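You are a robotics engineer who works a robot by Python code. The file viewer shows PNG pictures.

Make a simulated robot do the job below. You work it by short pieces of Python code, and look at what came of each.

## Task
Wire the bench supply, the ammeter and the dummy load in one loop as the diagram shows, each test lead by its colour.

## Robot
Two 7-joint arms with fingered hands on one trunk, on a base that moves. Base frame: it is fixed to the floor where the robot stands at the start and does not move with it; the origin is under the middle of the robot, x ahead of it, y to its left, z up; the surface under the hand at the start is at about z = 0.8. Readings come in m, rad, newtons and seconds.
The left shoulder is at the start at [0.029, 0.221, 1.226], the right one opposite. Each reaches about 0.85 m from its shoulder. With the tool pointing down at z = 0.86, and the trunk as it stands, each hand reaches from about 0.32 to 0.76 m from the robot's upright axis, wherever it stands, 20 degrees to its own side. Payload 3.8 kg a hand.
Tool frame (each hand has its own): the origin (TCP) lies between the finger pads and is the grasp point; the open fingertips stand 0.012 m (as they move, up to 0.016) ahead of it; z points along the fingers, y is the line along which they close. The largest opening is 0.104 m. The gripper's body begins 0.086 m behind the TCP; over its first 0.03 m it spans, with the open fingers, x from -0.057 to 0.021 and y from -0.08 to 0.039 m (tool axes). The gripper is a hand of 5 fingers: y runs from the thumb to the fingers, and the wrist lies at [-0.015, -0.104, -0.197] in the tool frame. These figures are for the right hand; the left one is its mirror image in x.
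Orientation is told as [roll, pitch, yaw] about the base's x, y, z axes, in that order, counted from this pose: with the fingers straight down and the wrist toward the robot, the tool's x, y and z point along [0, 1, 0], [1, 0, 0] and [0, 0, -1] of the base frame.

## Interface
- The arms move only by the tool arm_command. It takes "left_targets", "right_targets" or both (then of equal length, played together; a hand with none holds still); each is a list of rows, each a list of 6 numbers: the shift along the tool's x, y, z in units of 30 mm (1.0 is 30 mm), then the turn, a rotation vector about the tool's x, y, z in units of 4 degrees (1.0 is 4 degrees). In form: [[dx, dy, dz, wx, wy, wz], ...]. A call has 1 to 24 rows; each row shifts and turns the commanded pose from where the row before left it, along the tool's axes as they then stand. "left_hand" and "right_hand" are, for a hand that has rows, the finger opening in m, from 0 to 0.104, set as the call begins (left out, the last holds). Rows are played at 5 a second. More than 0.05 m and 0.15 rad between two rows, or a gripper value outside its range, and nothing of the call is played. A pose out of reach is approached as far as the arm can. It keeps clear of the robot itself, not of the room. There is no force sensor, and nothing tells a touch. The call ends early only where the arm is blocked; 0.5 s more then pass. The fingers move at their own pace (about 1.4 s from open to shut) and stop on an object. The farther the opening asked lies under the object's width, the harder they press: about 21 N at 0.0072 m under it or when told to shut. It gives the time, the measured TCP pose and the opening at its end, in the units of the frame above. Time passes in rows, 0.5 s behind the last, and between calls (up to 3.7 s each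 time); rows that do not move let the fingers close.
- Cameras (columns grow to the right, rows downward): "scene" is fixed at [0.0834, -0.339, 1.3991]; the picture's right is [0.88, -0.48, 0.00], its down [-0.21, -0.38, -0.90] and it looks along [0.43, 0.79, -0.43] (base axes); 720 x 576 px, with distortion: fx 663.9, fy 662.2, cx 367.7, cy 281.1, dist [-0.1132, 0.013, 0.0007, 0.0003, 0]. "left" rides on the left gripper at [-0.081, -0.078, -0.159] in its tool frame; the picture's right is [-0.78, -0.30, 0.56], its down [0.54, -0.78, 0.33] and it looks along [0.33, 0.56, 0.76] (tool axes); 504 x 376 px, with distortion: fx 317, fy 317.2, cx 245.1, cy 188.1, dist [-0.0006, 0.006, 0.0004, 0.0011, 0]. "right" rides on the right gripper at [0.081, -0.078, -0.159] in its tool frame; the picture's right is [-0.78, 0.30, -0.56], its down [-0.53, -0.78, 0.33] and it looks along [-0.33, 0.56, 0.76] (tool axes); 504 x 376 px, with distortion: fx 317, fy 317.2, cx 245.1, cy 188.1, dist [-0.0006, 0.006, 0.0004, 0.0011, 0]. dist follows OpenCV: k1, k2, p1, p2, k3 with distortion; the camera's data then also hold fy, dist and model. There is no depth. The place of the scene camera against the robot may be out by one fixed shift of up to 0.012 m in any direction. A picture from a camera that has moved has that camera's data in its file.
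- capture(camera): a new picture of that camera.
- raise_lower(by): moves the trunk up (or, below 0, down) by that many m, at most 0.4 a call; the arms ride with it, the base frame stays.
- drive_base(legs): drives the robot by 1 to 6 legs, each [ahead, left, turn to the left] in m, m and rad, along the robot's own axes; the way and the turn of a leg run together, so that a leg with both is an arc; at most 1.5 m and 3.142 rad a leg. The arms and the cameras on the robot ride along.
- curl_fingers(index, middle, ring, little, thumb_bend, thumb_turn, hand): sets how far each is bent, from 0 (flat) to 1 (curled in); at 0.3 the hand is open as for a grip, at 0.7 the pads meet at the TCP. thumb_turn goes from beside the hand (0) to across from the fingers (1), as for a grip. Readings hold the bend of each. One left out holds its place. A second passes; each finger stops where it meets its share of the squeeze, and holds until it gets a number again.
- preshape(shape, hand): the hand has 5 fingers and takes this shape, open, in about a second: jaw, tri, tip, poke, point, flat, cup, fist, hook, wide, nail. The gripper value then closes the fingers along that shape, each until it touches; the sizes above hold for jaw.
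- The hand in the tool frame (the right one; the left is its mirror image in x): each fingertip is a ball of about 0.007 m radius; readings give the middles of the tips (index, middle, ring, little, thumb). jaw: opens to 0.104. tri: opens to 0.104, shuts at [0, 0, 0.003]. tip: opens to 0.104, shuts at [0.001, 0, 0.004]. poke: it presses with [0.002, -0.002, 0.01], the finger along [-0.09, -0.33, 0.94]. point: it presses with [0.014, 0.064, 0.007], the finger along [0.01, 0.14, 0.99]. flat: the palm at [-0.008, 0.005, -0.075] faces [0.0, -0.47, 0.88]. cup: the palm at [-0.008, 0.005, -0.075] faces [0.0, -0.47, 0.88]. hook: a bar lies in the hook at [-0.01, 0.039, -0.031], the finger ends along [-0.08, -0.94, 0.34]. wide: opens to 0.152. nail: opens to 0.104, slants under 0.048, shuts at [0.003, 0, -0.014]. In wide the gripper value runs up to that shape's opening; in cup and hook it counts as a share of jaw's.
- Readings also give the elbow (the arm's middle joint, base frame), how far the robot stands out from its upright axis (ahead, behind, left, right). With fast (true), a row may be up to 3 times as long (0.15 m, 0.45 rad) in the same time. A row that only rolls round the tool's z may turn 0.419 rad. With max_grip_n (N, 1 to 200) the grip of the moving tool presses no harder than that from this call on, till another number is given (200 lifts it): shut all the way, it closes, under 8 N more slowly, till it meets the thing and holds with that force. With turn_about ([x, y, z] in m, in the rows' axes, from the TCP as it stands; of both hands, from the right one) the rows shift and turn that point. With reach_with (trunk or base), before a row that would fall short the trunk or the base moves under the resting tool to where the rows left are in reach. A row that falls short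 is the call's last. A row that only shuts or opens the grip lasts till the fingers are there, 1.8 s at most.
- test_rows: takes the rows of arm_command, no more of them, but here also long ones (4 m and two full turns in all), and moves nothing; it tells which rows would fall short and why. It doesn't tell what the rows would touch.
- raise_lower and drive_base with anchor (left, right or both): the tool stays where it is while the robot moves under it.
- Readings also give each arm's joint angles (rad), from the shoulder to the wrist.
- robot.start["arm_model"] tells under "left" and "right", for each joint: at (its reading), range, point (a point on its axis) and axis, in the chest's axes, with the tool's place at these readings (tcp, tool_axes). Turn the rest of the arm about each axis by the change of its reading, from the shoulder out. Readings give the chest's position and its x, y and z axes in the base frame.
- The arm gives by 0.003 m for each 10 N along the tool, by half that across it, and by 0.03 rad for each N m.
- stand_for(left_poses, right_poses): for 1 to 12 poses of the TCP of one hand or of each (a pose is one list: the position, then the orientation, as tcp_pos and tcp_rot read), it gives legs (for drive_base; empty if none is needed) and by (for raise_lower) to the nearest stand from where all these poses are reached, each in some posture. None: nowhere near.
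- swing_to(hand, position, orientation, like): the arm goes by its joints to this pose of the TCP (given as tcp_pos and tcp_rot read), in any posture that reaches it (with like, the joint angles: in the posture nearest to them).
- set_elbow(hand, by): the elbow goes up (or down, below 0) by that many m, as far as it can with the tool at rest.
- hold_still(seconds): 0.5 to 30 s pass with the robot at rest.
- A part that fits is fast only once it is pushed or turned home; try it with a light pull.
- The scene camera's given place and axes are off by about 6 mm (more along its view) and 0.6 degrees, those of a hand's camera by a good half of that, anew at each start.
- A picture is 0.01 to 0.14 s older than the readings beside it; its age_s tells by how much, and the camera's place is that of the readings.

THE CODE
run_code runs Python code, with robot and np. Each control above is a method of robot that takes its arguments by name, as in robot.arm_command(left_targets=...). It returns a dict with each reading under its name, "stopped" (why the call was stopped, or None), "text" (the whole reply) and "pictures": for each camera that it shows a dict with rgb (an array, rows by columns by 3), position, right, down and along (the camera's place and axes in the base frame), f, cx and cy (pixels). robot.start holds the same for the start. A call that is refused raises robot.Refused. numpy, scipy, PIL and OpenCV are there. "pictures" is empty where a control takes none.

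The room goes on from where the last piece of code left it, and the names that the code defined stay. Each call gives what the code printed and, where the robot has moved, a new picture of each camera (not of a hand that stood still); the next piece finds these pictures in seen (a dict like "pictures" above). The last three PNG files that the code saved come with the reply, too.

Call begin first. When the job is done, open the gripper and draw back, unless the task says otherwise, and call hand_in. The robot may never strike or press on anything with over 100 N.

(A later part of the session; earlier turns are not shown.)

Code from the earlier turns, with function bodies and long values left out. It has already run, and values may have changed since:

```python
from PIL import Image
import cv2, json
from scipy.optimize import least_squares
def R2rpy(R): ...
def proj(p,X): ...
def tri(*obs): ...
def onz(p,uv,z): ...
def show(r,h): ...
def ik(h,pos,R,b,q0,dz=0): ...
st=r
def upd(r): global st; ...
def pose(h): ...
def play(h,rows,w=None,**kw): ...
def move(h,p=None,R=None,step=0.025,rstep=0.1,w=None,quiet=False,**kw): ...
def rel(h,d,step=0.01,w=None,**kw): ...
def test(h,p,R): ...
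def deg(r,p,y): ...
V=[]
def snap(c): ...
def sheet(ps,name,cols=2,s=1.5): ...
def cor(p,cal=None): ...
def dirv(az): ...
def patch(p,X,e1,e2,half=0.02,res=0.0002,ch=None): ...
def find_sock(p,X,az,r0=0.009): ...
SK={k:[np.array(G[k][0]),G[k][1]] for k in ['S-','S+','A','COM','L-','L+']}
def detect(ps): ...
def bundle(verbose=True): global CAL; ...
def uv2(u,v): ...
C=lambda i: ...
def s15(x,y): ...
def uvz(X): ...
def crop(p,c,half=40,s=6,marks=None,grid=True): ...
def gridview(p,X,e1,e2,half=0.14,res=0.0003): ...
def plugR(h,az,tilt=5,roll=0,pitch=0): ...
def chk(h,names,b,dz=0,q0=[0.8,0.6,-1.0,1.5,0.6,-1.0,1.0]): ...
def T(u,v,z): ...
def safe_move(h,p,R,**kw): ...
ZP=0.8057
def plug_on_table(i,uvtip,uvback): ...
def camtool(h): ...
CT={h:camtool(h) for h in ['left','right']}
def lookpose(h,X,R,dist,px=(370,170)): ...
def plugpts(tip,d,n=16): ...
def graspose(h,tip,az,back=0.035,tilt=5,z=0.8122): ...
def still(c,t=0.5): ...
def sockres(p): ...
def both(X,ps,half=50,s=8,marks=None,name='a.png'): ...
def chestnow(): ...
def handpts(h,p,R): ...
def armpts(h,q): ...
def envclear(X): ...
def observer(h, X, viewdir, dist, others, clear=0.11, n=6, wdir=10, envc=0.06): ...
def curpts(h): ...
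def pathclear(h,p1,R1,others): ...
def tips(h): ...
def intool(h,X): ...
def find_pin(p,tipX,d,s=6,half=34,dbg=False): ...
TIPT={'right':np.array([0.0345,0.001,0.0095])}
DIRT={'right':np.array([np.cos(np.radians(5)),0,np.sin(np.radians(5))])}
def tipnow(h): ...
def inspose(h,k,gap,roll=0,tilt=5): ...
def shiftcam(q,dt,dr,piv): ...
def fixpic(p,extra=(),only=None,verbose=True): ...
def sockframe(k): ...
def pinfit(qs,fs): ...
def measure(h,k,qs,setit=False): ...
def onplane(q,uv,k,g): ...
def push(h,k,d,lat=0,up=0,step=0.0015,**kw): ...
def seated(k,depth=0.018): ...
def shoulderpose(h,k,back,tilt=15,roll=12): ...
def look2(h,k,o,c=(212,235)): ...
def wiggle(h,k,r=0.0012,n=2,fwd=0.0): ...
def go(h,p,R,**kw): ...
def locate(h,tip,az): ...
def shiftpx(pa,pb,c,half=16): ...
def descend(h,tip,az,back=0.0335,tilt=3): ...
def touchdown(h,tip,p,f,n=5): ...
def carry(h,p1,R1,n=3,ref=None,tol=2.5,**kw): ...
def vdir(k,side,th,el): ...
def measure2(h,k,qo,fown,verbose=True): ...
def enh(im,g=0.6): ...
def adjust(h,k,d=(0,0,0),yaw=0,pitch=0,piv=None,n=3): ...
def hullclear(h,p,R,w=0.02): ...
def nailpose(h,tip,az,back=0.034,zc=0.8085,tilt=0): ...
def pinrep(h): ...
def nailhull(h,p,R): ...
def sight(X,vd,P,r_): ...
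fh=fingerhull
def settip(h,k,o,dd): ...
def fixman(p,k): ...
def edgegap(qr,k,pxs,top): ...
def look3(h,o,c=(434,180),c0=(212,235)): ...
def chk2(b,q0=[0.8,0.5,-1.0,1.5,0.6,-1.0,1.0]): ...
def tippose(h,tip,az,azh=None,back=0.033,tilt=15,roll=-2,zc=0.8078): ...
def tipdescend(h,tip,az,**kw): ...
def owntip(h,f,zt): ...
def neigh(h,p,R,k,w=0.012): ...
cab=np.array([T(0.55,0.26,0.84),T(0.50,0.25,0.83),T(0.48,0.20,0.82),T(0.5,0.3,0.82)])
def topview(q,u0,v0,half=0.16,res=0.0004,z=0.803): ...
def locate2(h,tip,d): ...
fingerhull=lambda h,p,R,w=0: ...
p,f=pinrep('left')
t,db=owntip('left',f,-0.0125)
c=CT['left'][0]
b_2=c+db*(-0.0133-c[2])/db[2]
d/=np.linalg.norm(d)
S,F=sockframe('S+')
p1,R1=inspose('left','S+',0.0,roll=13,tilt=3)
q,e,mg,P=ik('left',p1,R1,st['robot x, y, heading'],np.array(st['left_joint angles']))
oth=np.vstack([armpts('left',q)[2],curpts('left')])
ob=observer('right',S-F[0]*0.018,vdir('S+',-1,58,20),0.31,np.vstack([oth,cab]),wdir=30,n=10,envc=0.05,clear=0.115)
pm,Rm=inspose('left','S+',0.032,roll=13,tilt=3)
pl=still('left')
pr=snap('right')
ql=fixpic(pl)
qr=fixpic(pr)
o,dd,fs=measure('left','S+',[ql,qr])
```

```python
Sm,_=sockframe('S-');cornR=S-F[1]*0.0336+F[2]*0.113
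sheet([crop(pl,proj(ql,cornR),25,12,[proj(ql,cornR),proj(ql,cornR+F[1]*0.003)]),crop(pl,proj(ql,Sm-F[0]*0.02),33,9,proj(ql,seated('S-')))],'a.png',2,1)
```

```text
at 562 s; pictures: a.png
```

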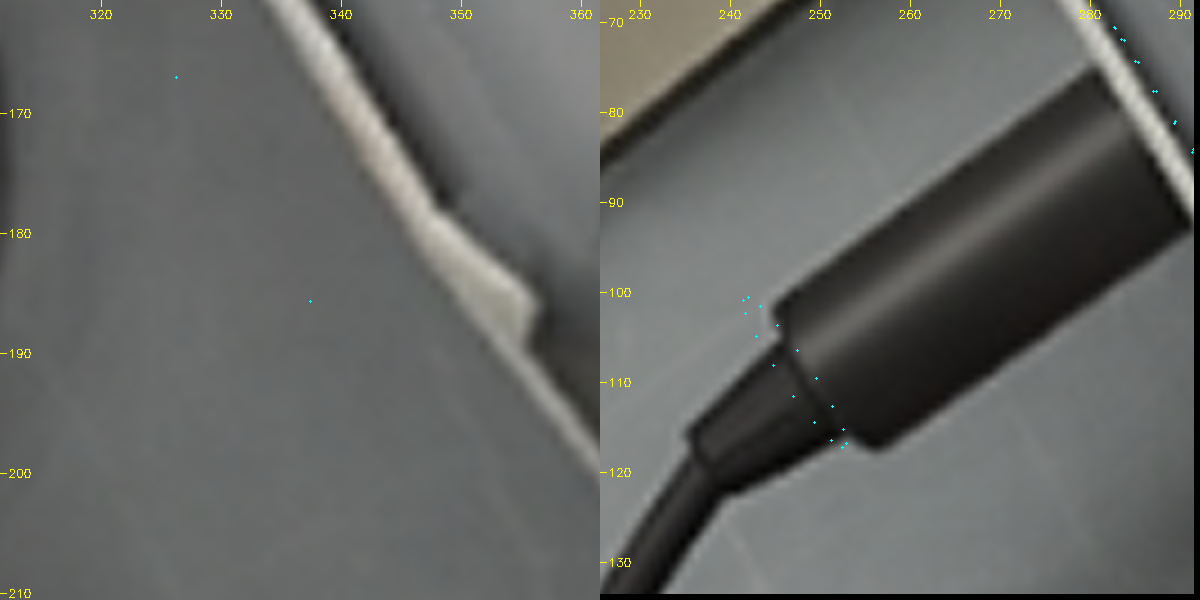

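```python
def fixw(p,obs):
    q=cor(p);piv=p['tcp']
    def f(x): o=shiftcam(q,x[:3]*0.001,x[3:]*0.003,piv);return np.r_[np.concatenate([(proj(o,X)-np.array(uv))/w for X,uv,w in obs]),x]
    s=least_squares(f,np.zeros(6));o=shiftcam(q,s.x[:3]*0.001,s.x[3:]*0.003,piv);o['fixed']=len(obs);print('fixw',s.x.round(1),s.fun[:-6].round(1));return o
ql=fixw(pl,[(cornR,(355.5,187.5),3.0),(Sm-F[0]*0.028,(250.3,109.7),0.6)])
o,dd,fs=measure('left','S+',[ql,qr]);fown=fs[0]
piv=S+F.T@o
adjust('left','S+',(-0.013-o[0],-o[1],-o[2]),yaw=-1.5,pitch=2,piv=piv,n=6)
X,_=tri((cor(pl),fs[0]['tip']),(qr,fs[1]['tip']));c=CT['left'][0];t,_=owntip('left',fs[0],-0.0095);TIPT['left']=t;DIRT['left']=np.array([-0.9964,0.0264,0.08])
pl=still('left');pr=snap('right');qr=fixpic(pr);ql=cor(pl)
o,dd,f=measure2('left','S+',qr,fown)
sheet([crop(pl,proj(ql,Sm-F[0]*0.02),40,8,proj(ql,seated('S-'))),crop(pr,proj(qr,S-F[0]*0.01),32,10,[proj(qr,S),f['tip']])],'a.png',2,1)
```

```text
fixw [-1.6  0.6  0.5  0.2 -0.7 -0.1] [-0.6  0.2 -0.  -0.3]
tip mm (fwd,left,up) [-31.85   3.32  -4.4 ] dir yaw 1.5 pitch -1.9 ray miss [0.2 0.2] tool [-0.0395  0.003  -0.0093] [-0.9964  0.0269  0.0801]
tip mm (fwd,left,up) [-12.72  -0.61   0.49] dir yaw -0.5 pitch 1.3 ray miss [0.65 0.65] tool [-0.0398  0.0007 -0.0103]
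at 564 s; pictures: scene, left, a.png
```

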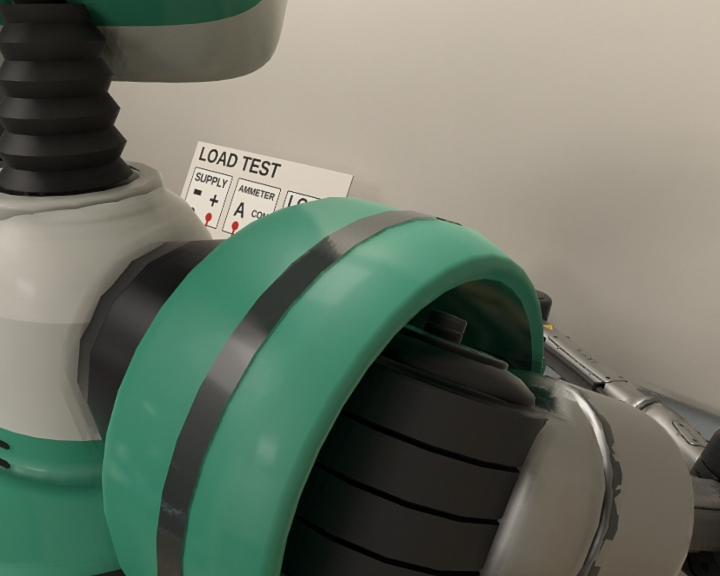

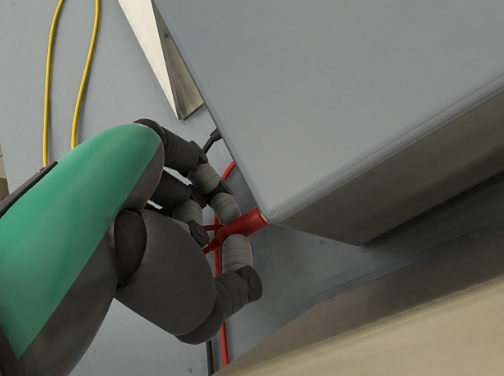

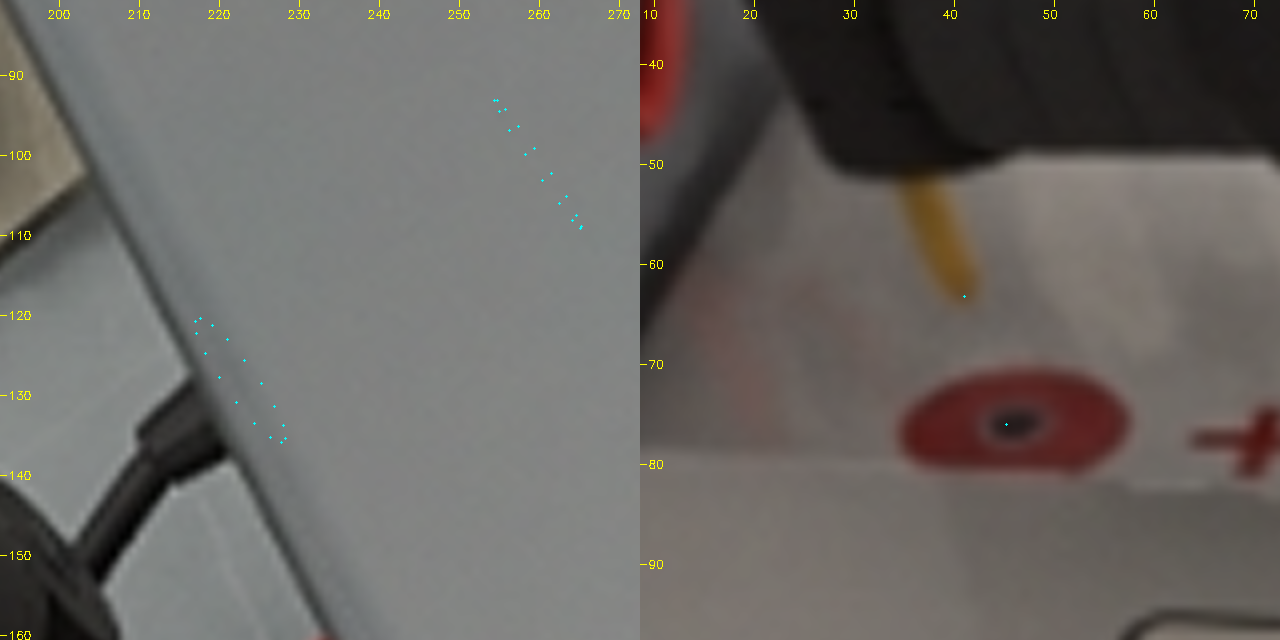

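```python
plprev=[v for v in V if v['cam']=='left'][-3];print(plprev['id'],pl['id'])
qprev=fixw(plprev,[(cornR,(355.5,187.5),3.0),(Sm-F[0]*0.028,(250.3,109.7),0.6)])
SR=onz(qprev,(237.4,118.9),0.8395);print(F@(SR-Sm))
ql=fixw(pl,[(SR,(212.2,137.8),0.6)]);qr=fixw(pr,[(S,(46.0,76.0),0.15)])
X,e=tri((ql,fown['tip']),(qr,(41.4,64.0)));o=F@(X-S);print(o*1000,e)
push('left','S+',-0.002-o[0],-o[1],-o[2],step=0.002)
pr=still('right');pl=snap('left')
sheet([enh(crop(pr,(44,70),20,18,[proj(qr,S-F[0]*g) for g in (0,0.004,0.008,0.012)]))],'a.png',1,1)
```

```text
239 241
fixw [-1.6  0.6  0.5  0.2 -0.7 -0.1] [-0.6  0.2 -0.  -0.3]
[-0.0375  0.0003 -0.0005]
fixw [-0.5  0.5  0.5  0.1  0.   0.1] [-0.3 -0.2]
fixw [-0.  -0.1 -0.4 -0.3 -0.   0. ] [-0.1  0. ]
[-12.4861  -0.1992   0.1761] [0.0001 0.0001]
moved (fwd,left,up) mm [10.4 -0.6  0.9] tip by reading [-2.8 -0.7  0.4] w 0.0094 [-0.0022, 0.0138, -0.0127] [-0.0019, -0.0087, -0.0157]
at 566 s; pictures: scene, left, a.png
```

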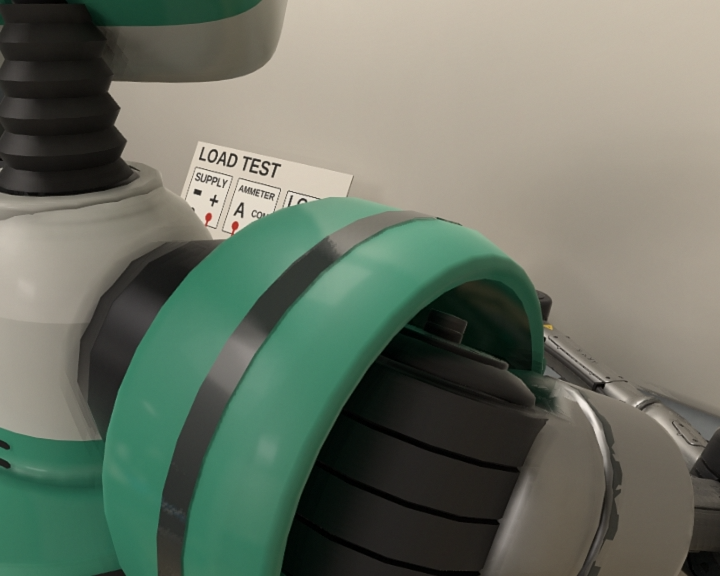

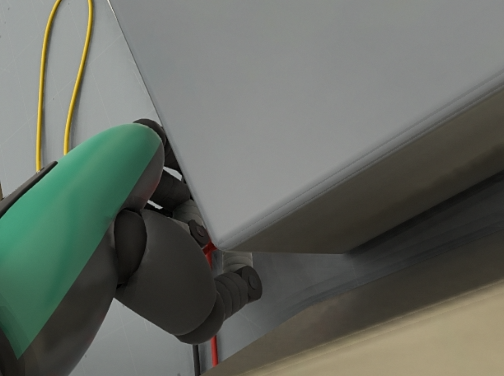

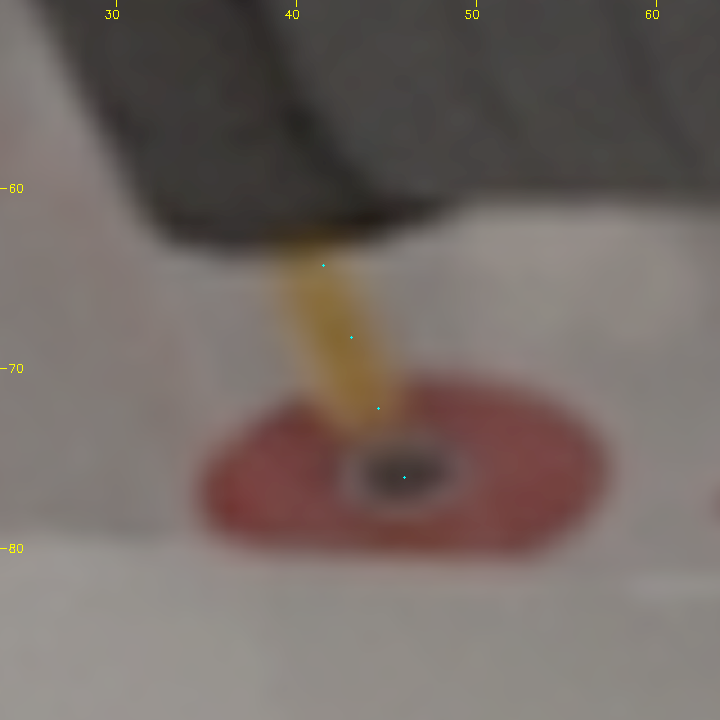

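```python
cs=[]
for d,u in ((0.003,0.0008),(0.004,0),(0.004,0)):
    push('left','S+',d,0,u,step=0.001)
    pr=still('right');cs.append(enh(crop(pr,(44,70),20,14,[proj(qr,S)])))
print(hullclear('left',*pose('left'))[0])
sheet(cs,'a.png',3,1)
```

```text
moved (fwd,left,up) mm [ 3.2 -1.3 -0.1] tip by reading [ 0.3 -2.1  0.3] w 0.0094 [-0.0022, 0.0138, -0.0127] [-0.0019, -0.0087, -0.0157]
moved (fwd,left,up) mm [ 3.3  1.4 -0.3] tip by reading [ 3.6 -0.8 -0.2] w 0.0094 [-0.0022, 0.0138, -0.0127] [-0.0019, -0.0087, -0.0157]
moved (fwd,left,up) mm [ 4.1  1.2 -0.5] tip by reading [ 7.6  0.4 -0.6] w 0.0093 [-0.0022, 0.0138, -0.0127] [-0.0021, -0.0076, -0.0157]
[22. 19. 16. 14. 32. 50. 68. 21. 24. 12. 13. 13. 15. 13. 54. 53.]
at 571 s; pictures: scene, left, a.png
```

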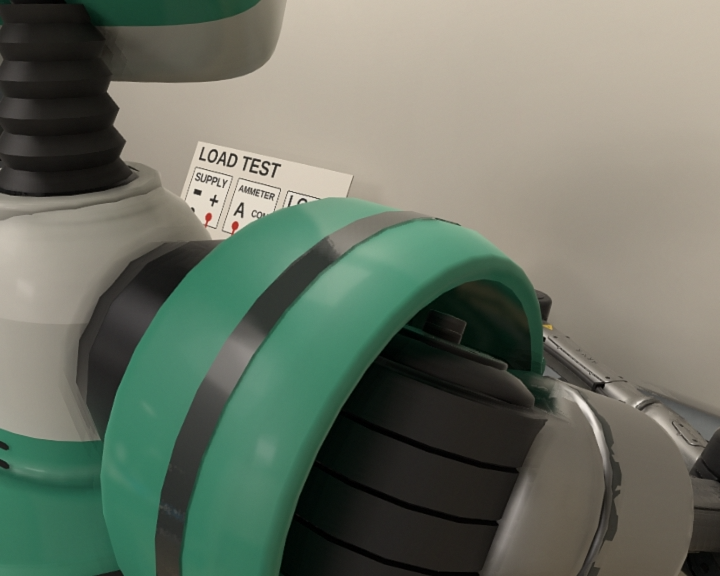

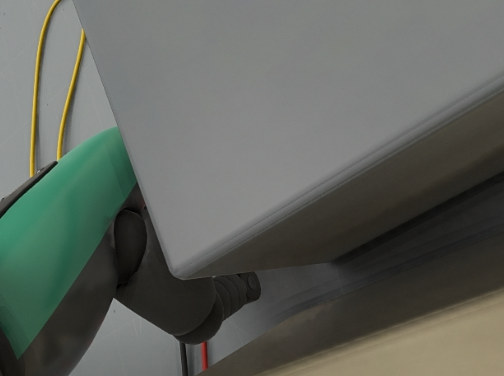

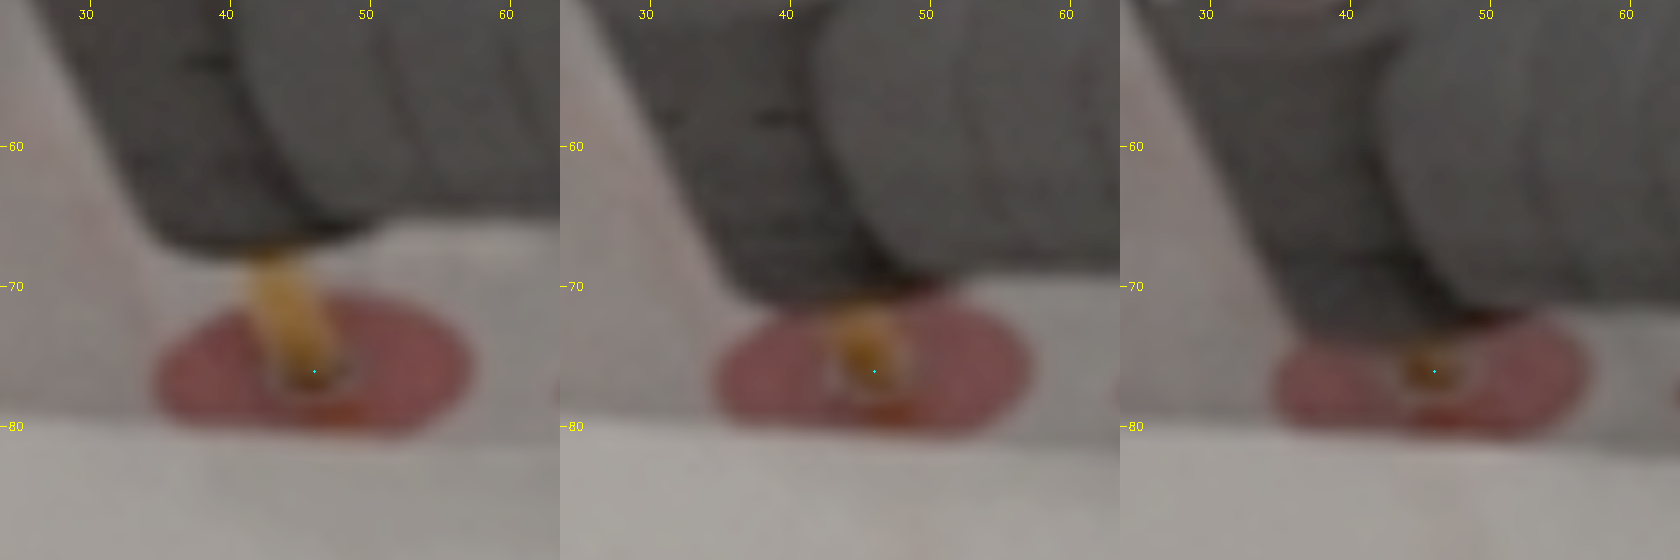

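```python
play('left',[[0]*6]*2,0.0,max_grip_n=12)
cs=[]
for i in range(2):
    wiggle('left','S+',r=0.0008,n=1,fwd=0.0035);print(st['left_width'],(F@(tipnow('left')[0]-S)*1000).round(1),hullclear('left',*pose('left'))[0])
push('left','S+',-0.003,step=0.0015)
play('left',[[0]*6]*4,0.019)
push('left','S+',-0.008,lat=0.005,up=0.024,step=0.006)
pr=still('right');cs=[enh(crop(pr,(40,60),30,11))]
push('left','S+',-0.05,lat=0.01,up=0.02,step=0.012)
fingerhull=fh
p1,R1=shoulderpose('left','S+',0.040,tilt=15,roll=14)
print(hullclear('left',p1,R1,0.021)[0],hullclear('left',p1+F[0]*0.008,R1,0.008)[0],neigh('left',p1,R1,'S-',0.021))
safe_move('left',p1+[0,0,0.045]-F[0]*0.04+F[1]*0.015,R1,step=0.012,rstep=0.06)
upd(robot.preshape(shape='tip',hand='left'));play('left',[[0]*6]*5,0.021)
move('left',p1+R1[:,2]*-0.025,R1,step=0.01);move('left',p1,R1,step=0.006)
pl=still('left');pr=snap('right')
cs+=[crop(pl,(275,232),55,6,proj(cor(pl),seated('S+',0.013))),enh(crop(pr,(40,50),40,8))]
print((tips('left')[[0,4]]-S)@F.T*1000)
sheet(cs,'a.png',3,1)
```

```text
0.008 [10.7 -1.2 -1.4] [19. 16. 13. 11. 29. 48. 65. 18. 21. 10. 11. 11. 12. 10. 53. 52.]
0.0086 [13.7 -1.   0.5] [15. 13. 10.  8. 26. 44. 62. 15. 18. 11. 12. 12.  9. 10. 55. 54.]
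moved (fwd,left,up) mm [-1.1 -0.8 -0.1] tip by reading [12.6 -1.8  0.5] w 0.0087 [-0.0028, 0.0131, -0.0142] [-0.0028, -0.0081, -0.0159]
moved (fwd,left,up) mm [-8.5  6.4 24.3] tip by reading [ 4.   4.3 24.3] w 0.0197 [-0.0032, 0.0166, -0.0142] [-0.0027, -0.0179, -0.0162]
moved (fwd,left,up) mm [-51.4   8.9  20.9] tip by reading [-47.1  13.3  45.3] w 0.0197 [-0.0032, 0.0166, -0.0142] [-0.0027, -0.0179, -0.0162]
[32. 33. 34. 40. 48. 67. 83. 28. 23. 27. 36. 41. 79. 80.] [24. 25. 26. 32. 40. 59. 78. 24. 28. 27. 32. 35. 79. 77.] 0.014
left at [0.4821 0.499  0.8876] [-15.1  14.  112.2] err 0.0010 0.003 w 0.0197 q [0.717, 0.614, -0.637, 1.585, 0.367, -1.792, 2.107]
left at [0.5173 0.504  0.8676] [-15.   14.  112.2] err 0.0018 0.003 w 0.0205 q [0.792, 0.513, -0.675, 1.382, 0.321, -1.705, 2.075]
left at [0.5225 0.5    0.8419] [-15.   14.  112.2] err 0.0022 0.003 w 0.0205 q [0.78, 0.478, -0.691, 1.316, 0.295, -1.648, 2.087]
[[-40.8617  15.7617  -4.9944]
 [-41.3903 -17.1113   3.2819]]
at 591 s; pictures: scene, left, a.png
```

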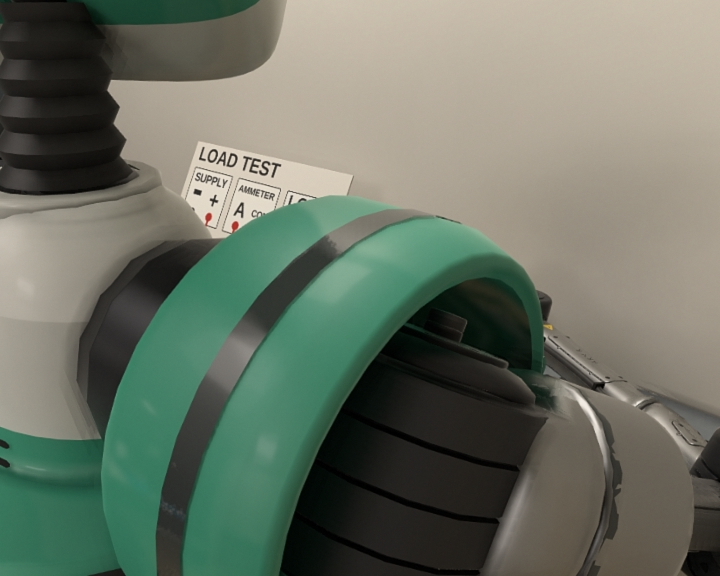

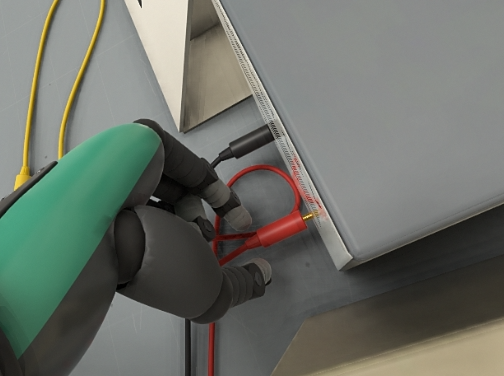

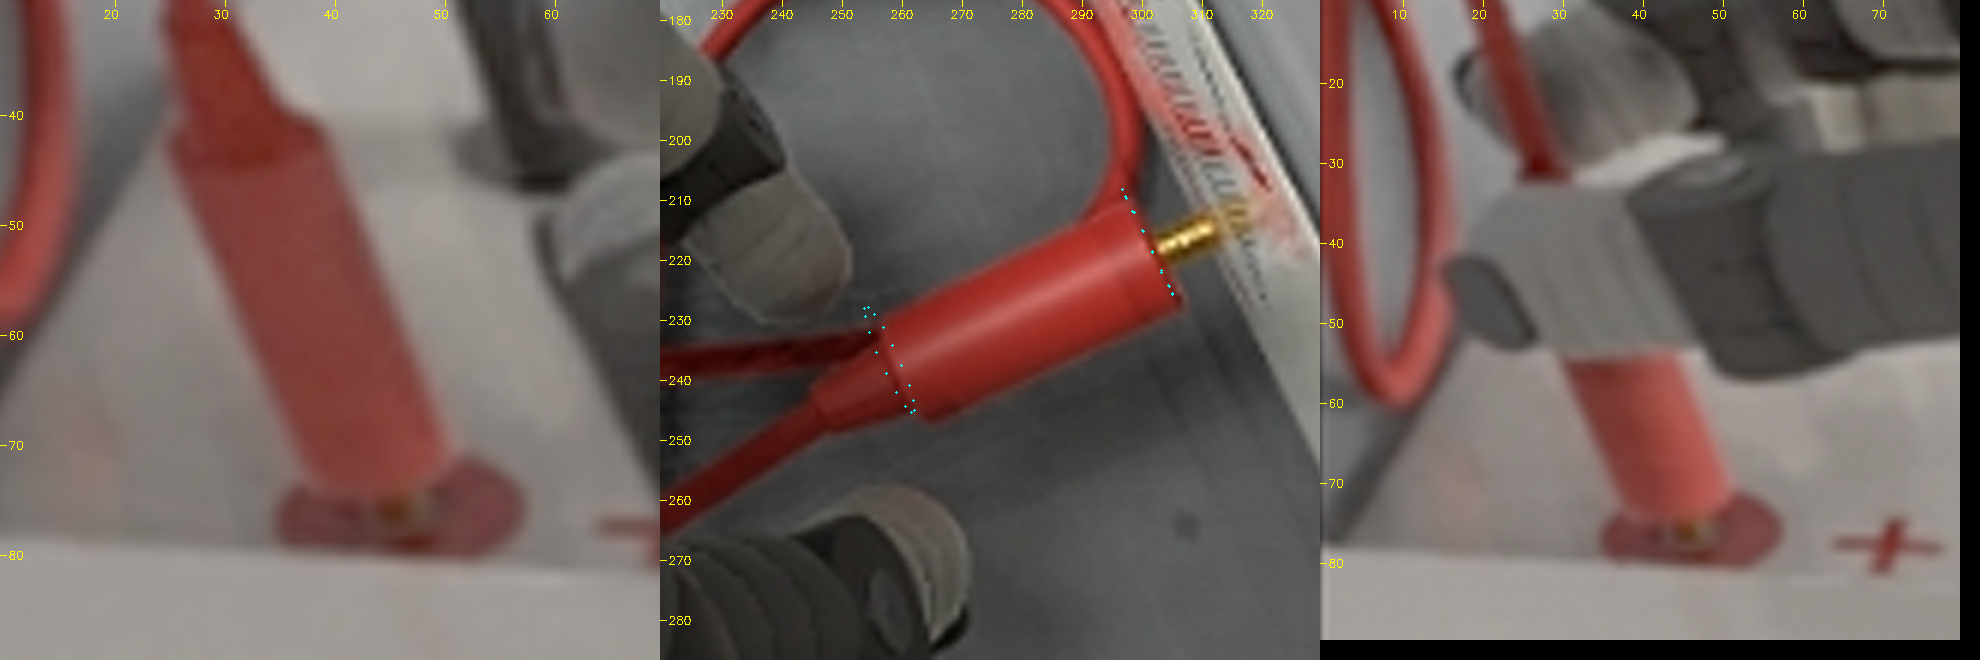

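```python
import inspect
play('left',[[0]*6]*6,0.0,max_grip_n=16)
print('w',st['left_width'],(F@(pose('left')[0]-S)*1000).round(1))
for i in range(2):
    wiggle('left','S+',r=0.001,n=2,fwd=0.004)
    print('w',st['left_width'],(F@(pose('left')[0]-S)*1000).round(1),st['stopped'])
look3('left','right',c=(42,62),c0=(280,228))
```

```text
w 0.0002 [-42.8   2.3   2.5]
w 0.0002 [-39.7   2.    2.7] None
w 0.0002 [-38.8   2.5   3.1] None
at 601 s; pictures: scene, left
```

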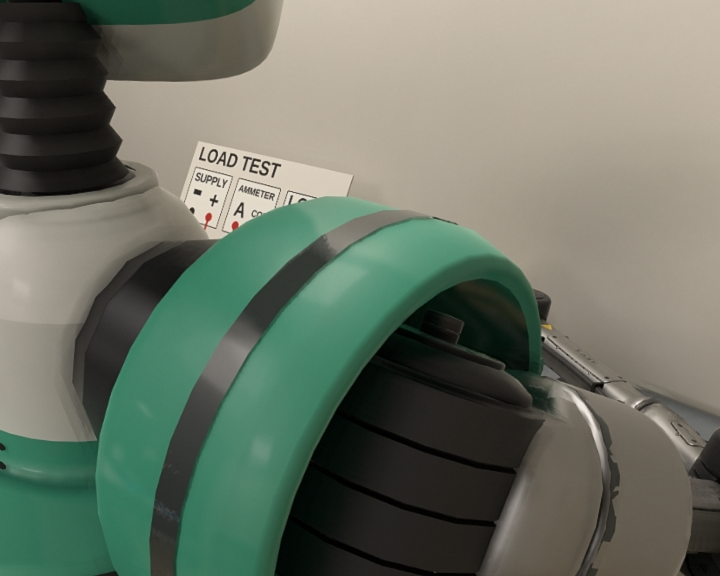

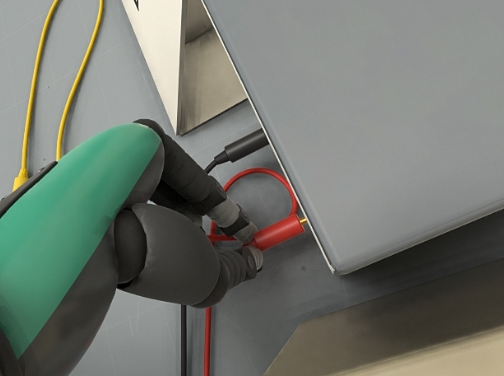

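```python
a=look3('left','right',c=(42,62),c0=(280,228))
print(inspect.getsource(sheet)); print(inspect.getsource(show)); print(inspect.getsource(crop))
sheet(a)
```

```text
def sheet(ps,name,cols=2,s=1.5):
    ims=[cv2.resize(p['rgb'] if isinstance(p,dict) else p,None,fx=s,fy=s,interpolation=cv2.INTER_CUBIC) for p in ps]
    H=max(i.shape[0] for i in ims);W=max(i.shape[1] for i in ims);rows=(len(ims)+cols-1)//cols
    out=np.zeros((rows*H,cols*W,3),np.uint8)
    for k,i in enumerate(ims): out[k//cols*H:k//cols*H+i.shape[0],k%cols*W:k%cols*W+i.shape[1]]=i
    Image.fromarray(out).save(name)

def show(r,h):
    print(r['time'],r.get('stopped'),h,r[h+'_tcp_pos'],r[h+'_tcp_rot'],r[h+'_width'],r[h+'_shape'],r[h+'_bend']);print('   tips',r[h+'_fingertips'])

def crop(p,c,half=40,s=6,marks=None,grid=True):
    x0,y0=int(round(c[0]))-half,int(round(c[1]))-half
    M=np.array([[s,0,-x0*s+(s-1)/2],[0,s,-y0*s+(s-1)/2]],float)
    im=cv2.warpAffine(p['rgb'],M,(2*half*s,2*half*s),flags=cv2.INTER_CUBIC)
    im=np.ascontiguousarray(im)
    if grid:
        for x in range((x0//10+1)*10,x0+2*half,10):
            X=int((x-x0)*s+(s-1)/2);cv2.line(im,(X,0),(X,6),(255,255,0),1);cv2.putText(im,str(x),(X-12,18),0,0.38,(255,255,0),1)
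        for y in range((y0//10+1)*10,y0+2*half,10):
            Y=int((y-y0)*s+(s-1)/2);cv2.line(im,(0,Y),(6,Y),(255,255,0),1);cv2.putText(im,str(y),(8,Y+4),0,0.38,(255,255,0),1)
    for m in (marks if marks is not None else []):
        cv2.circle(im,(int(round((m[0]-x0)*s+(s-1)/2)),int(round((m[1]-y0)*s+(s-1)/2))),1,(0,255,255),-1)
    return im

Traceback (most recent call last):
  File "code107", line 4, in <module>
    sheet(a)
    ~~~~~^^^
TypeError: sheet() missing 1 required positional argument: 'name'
at 602 s; pictures: scene
```

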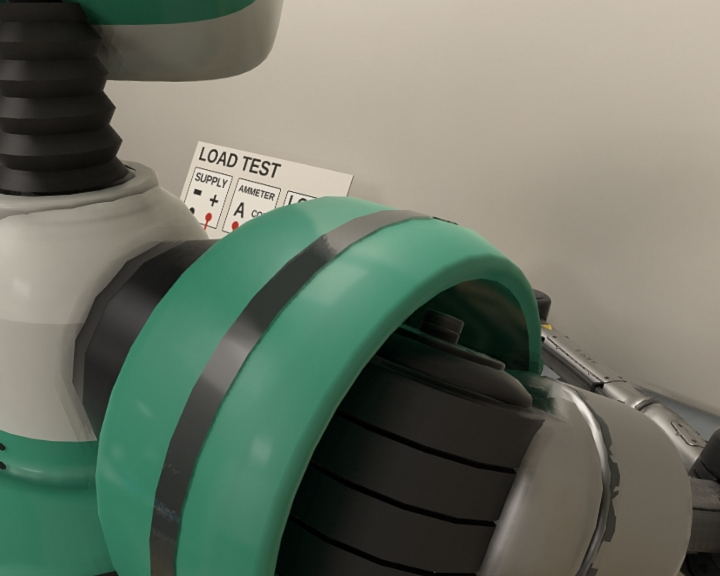

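```python
sheet(a,'a.png',s=1.3)
Image.fromarray(cv2.resize(V[-1]['rgb'],None,fx=2,fy=2,interpolation=cv2.INTER_CUBIC)).save('b.png')
print(st['left_fingertips'],st['left_bend'],st['left_width'])
```

```text
[[-0.0011, 0.0063, 0.0046], [0.0085, -0.0038, -0.058], [0.0252, -0.0037, -0.0659], [0.0372, -0.0053, -0.0706], [0.0012, -0.0091, 0.0034]] [0.67, 1.0, 1.0, 1.0, 0.69, 1.0] 0.0002
at 602 s; pictures: a.png, b.png
```

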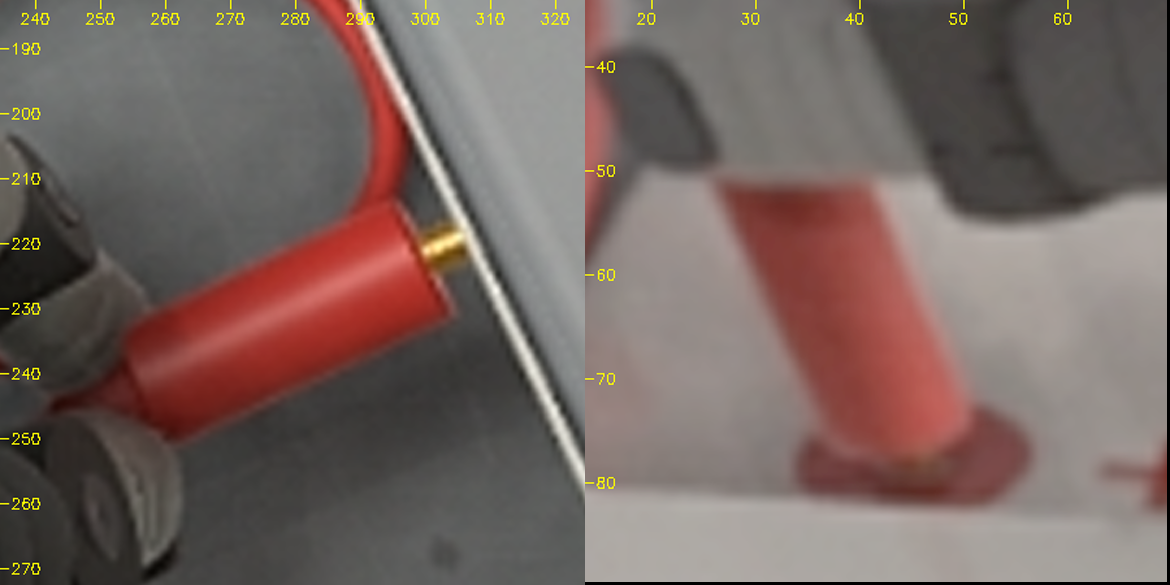

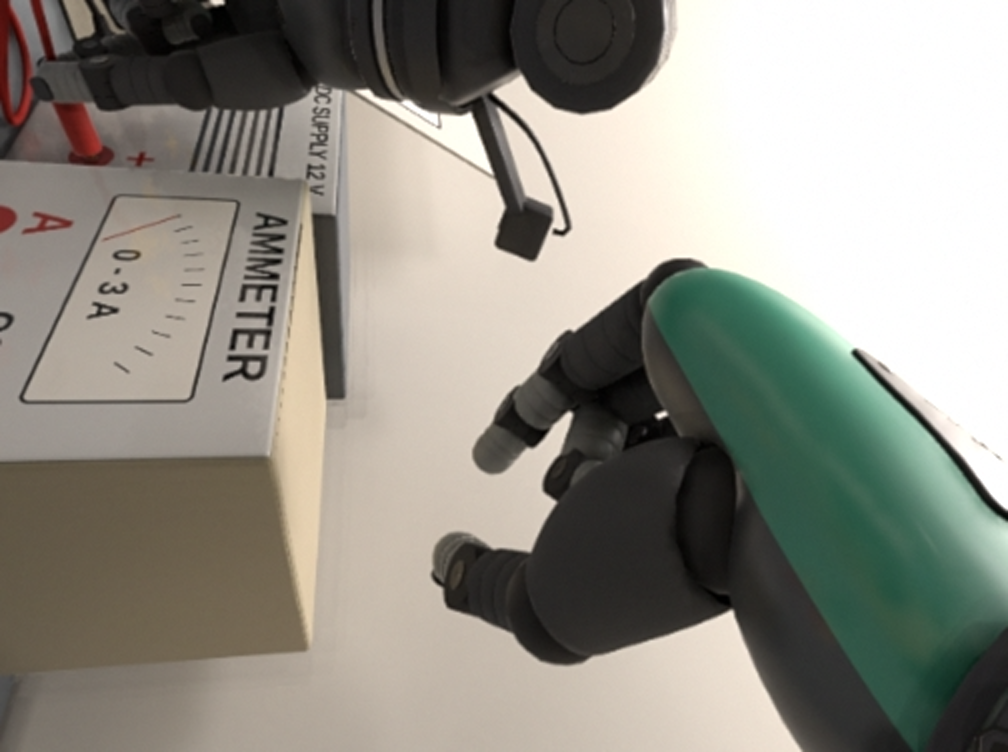

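```python
ims=[]
for i in range(2):
    wiggle('left','S+',r=0.001,n=2,fwd=0.0035)
    print('w',st['left_width'],(F@(pose('left')[0]-S)*1000).round(1),st['stopped'],st['left_fingertips'][0],st['left_fingertips'][4])
    ims+=look3('left','right',c=(42,62),c0=(280,228))
sheet(ims,'a.png',s=1.1)
```

```text
w 0.0002 [-35.2   2.    2.8] None [-0.0011, 0.0063, 0.0046] [0.0012, -0.0091, 0.0034]
w 0.0002 [-33.3   3.3   1.4] None [-0.0011, 0.0063, 0.0046] [0.0028, -0.0092, 0.0029]
at 610 s; pictures: scene, left, a.png
```

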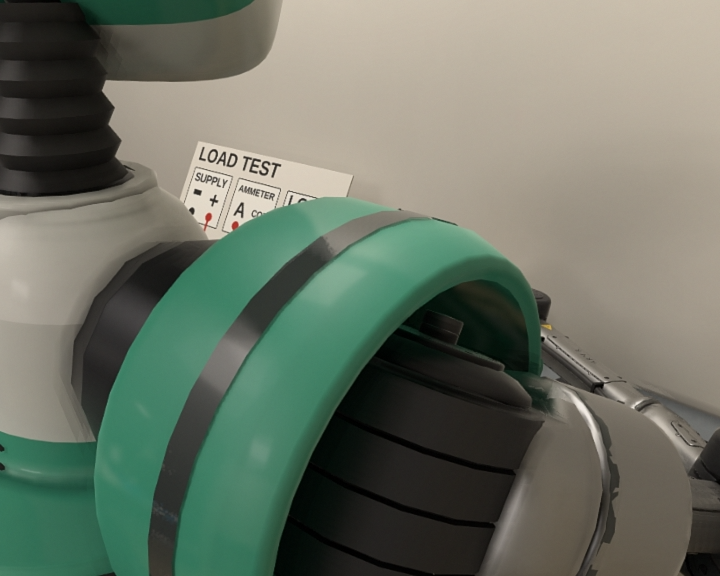

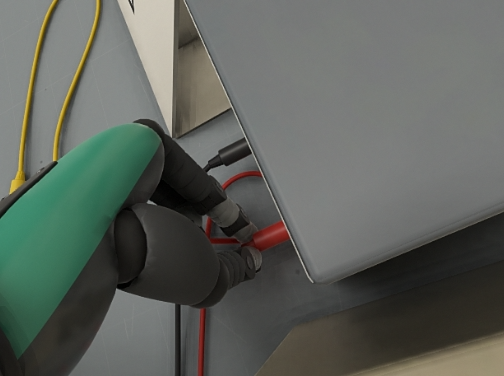

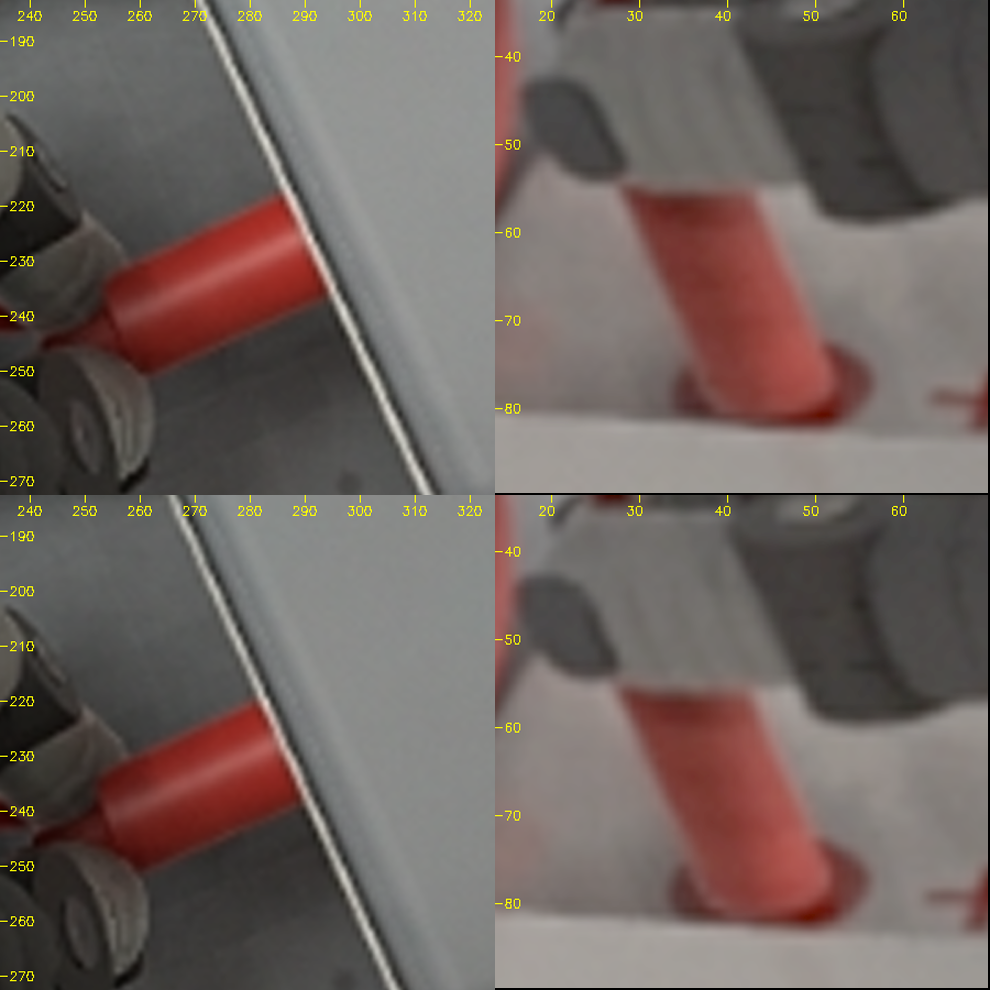

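```python
push('left','S+',-0.007)
play('left',[[0]*6]*5,0.021)
push('left','S+',-0.018,lat=0.008,up=0.03,step=0.006)
upd(robot.hold_still(seconds=0.5))
pl=snap('left');pr=snap('right')
ql=fixpic(pl);
qr=cor(pr)
sp=seated('S+')
print(type(sp),np.shape(sp))
c=proj(ql,S-F[0]*0.015)
sheet([crop(pl,c,50,5,marks=[proj(ql,x) for x in sp]),enh(crop(pr,(42,62),31,8))],'a.png',s=1.2)
```

```text
moved (fwd,left,up) mm [-2.1 -1.2  0.8] tip by reading [ 0.1  8.2 20.5] w 0.0002 [-0.0011, 0.0063, 0.0046] [0.0025, -0.0088, 0.0025]
moved (fwd,left,up) mm [-18.7   9.2  29.7] tip by reading [-17.1  15.6  50.4] w 0.026 [-0.0011, 0.0179, 0.0034] [-0.0002, -0.0183, 0.0029]
<class 'numpy.ndarray'> (32, 3)
at 616 s; pictures: scene, left, a.png
```

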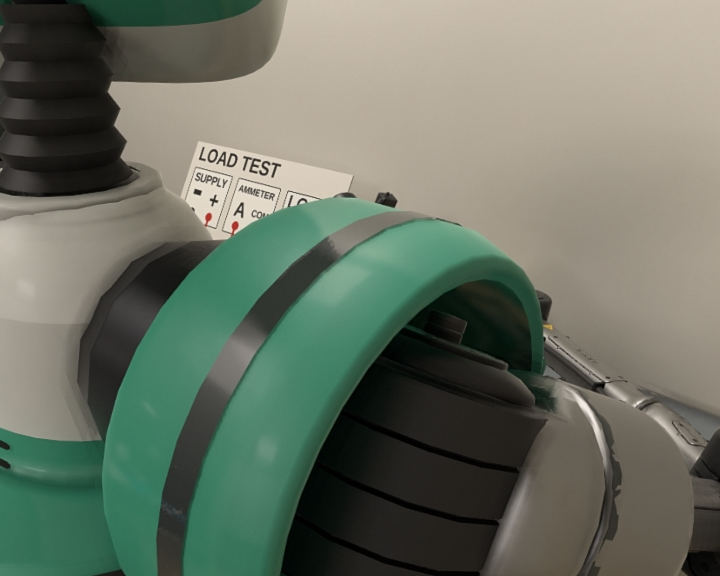

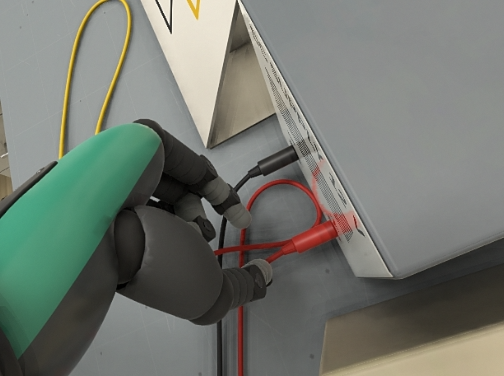

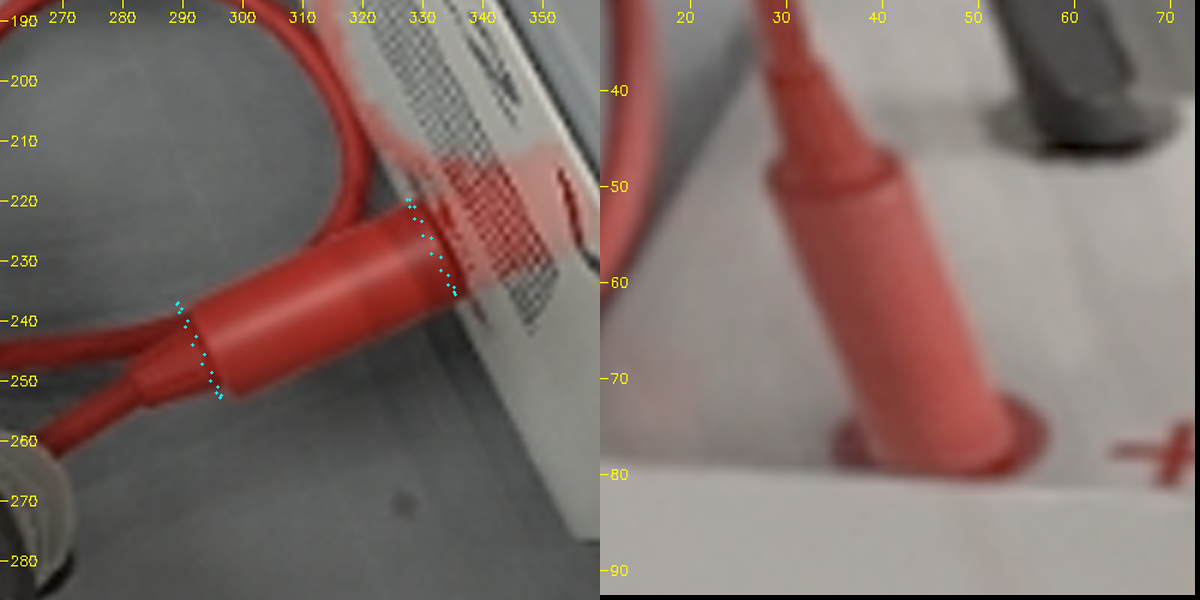

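```python
p,R=pose('left')
move('left',p+T(-0.03,0,0.05),R)
print(uvz(pose('left')[0]))
```

```text
left at [0.4826 0.4923 0.9234] [-15.1  13.9 112.3] err 0.0015 0.002 w 0.0259 q [0.752, 0.604, -0.604, 1.642, 0.372, -1.888, 2.089]
[0.633  0.2725 0.9234]
at 617 s; pictures: scene, left
```

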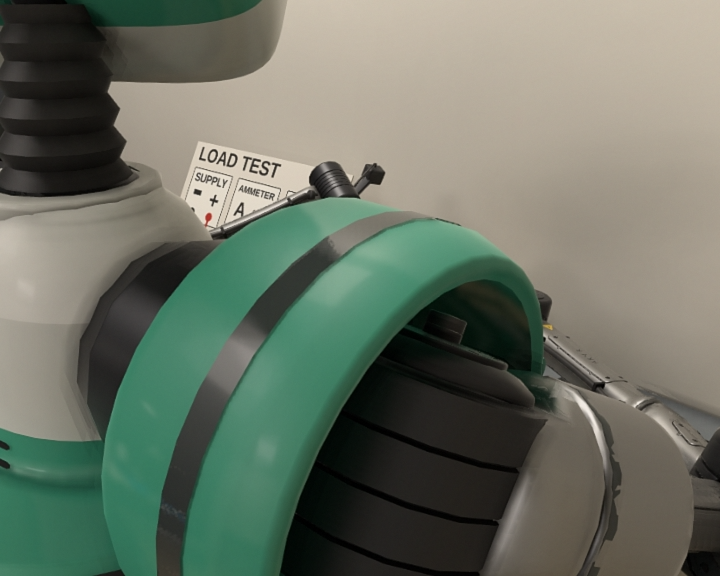

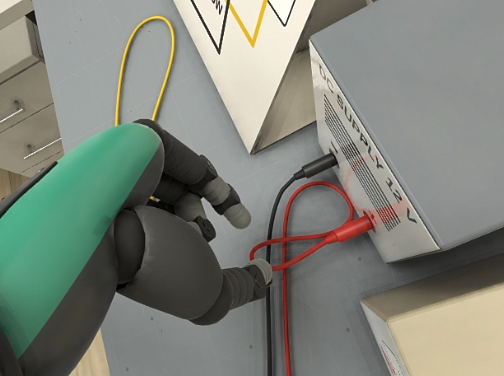

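```python
fingerhull=lambda h,p,R,w=0:nailhull(h,p,R)
r2=np.array([0.5074,0.271,ZP]);az2=-82
pp,Rp=nailpose('left',r2,az2)
print(uvz(pp),hullclear('left',pp,Rp))
b=st['robot x, y, heading']
qq,e,m,P=ik('left',pp,Rp,b,np.array(st['left_joint angles']));print(qq.round(2),e,m)
oth=np.vstack([armpts('left',qq)[2],curpts('left'),handpts('left',pp+[0,0,0.08],Rp)])
o=observer('right',r2-dirv(az2)*0.03,(-0.1,-0.85,0.55),0.30,oth,clear=0.13,n=6)
```

```text
[0.5819 0.094  0.794 ] (array([ 76.,  59.,  43.,  53.,  51.,  42.,  39.,  97., 107., 116., 121., 121., 108., 104., 129., 149.]), array([  1.,   7.,  24.,  62.,  14.,  20.,  30.,   1.,   1.,   1.,  20.,  35.,  62.,  94., 150., 154.]))
[ 0.65  0.66 -1.04  1.74  0.39 -1.02  0.77] 1.7755974031481416e-06 0.7773053036371007
cost 0.70 tcp [ 0.659 -0.029  0.968] rpy [-54. -13. 134.] cam [ 0.527 -0.168  0.977] D 0.312 px [52. 58.] env 0.060 oth 0.130 dir [-0.17 -0.82  0.55] q [ 0.73  0.59 -0.74  1.57  1.72 -0.76 -1.91]
at 617 s; pictures: none, as the robot has not moved
```

```python
ok=go('right',o['p'],o['R'])
pr=still('right');q=fixpic(pr)
Image.fromarray(topview(q,0.57,0.12,half=0.16,res=0.0004)).save('a.png')
```

```text
clear (np.float64(0.053), np.float64(0.161))
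right at [0.6216 0.2216 0.9656] [-54.  -12.8 134.4] err 0.0028 0.004 w 0.0207 q [1.429, 0.789, -1.731, 1.566, -0.274, 0.367, 0.585]
fix right 3 [-0.1 -1.  -1.   0.6  0.3  0. ] res 1.1
at 619 s; pictures: scene, right, a.png
```

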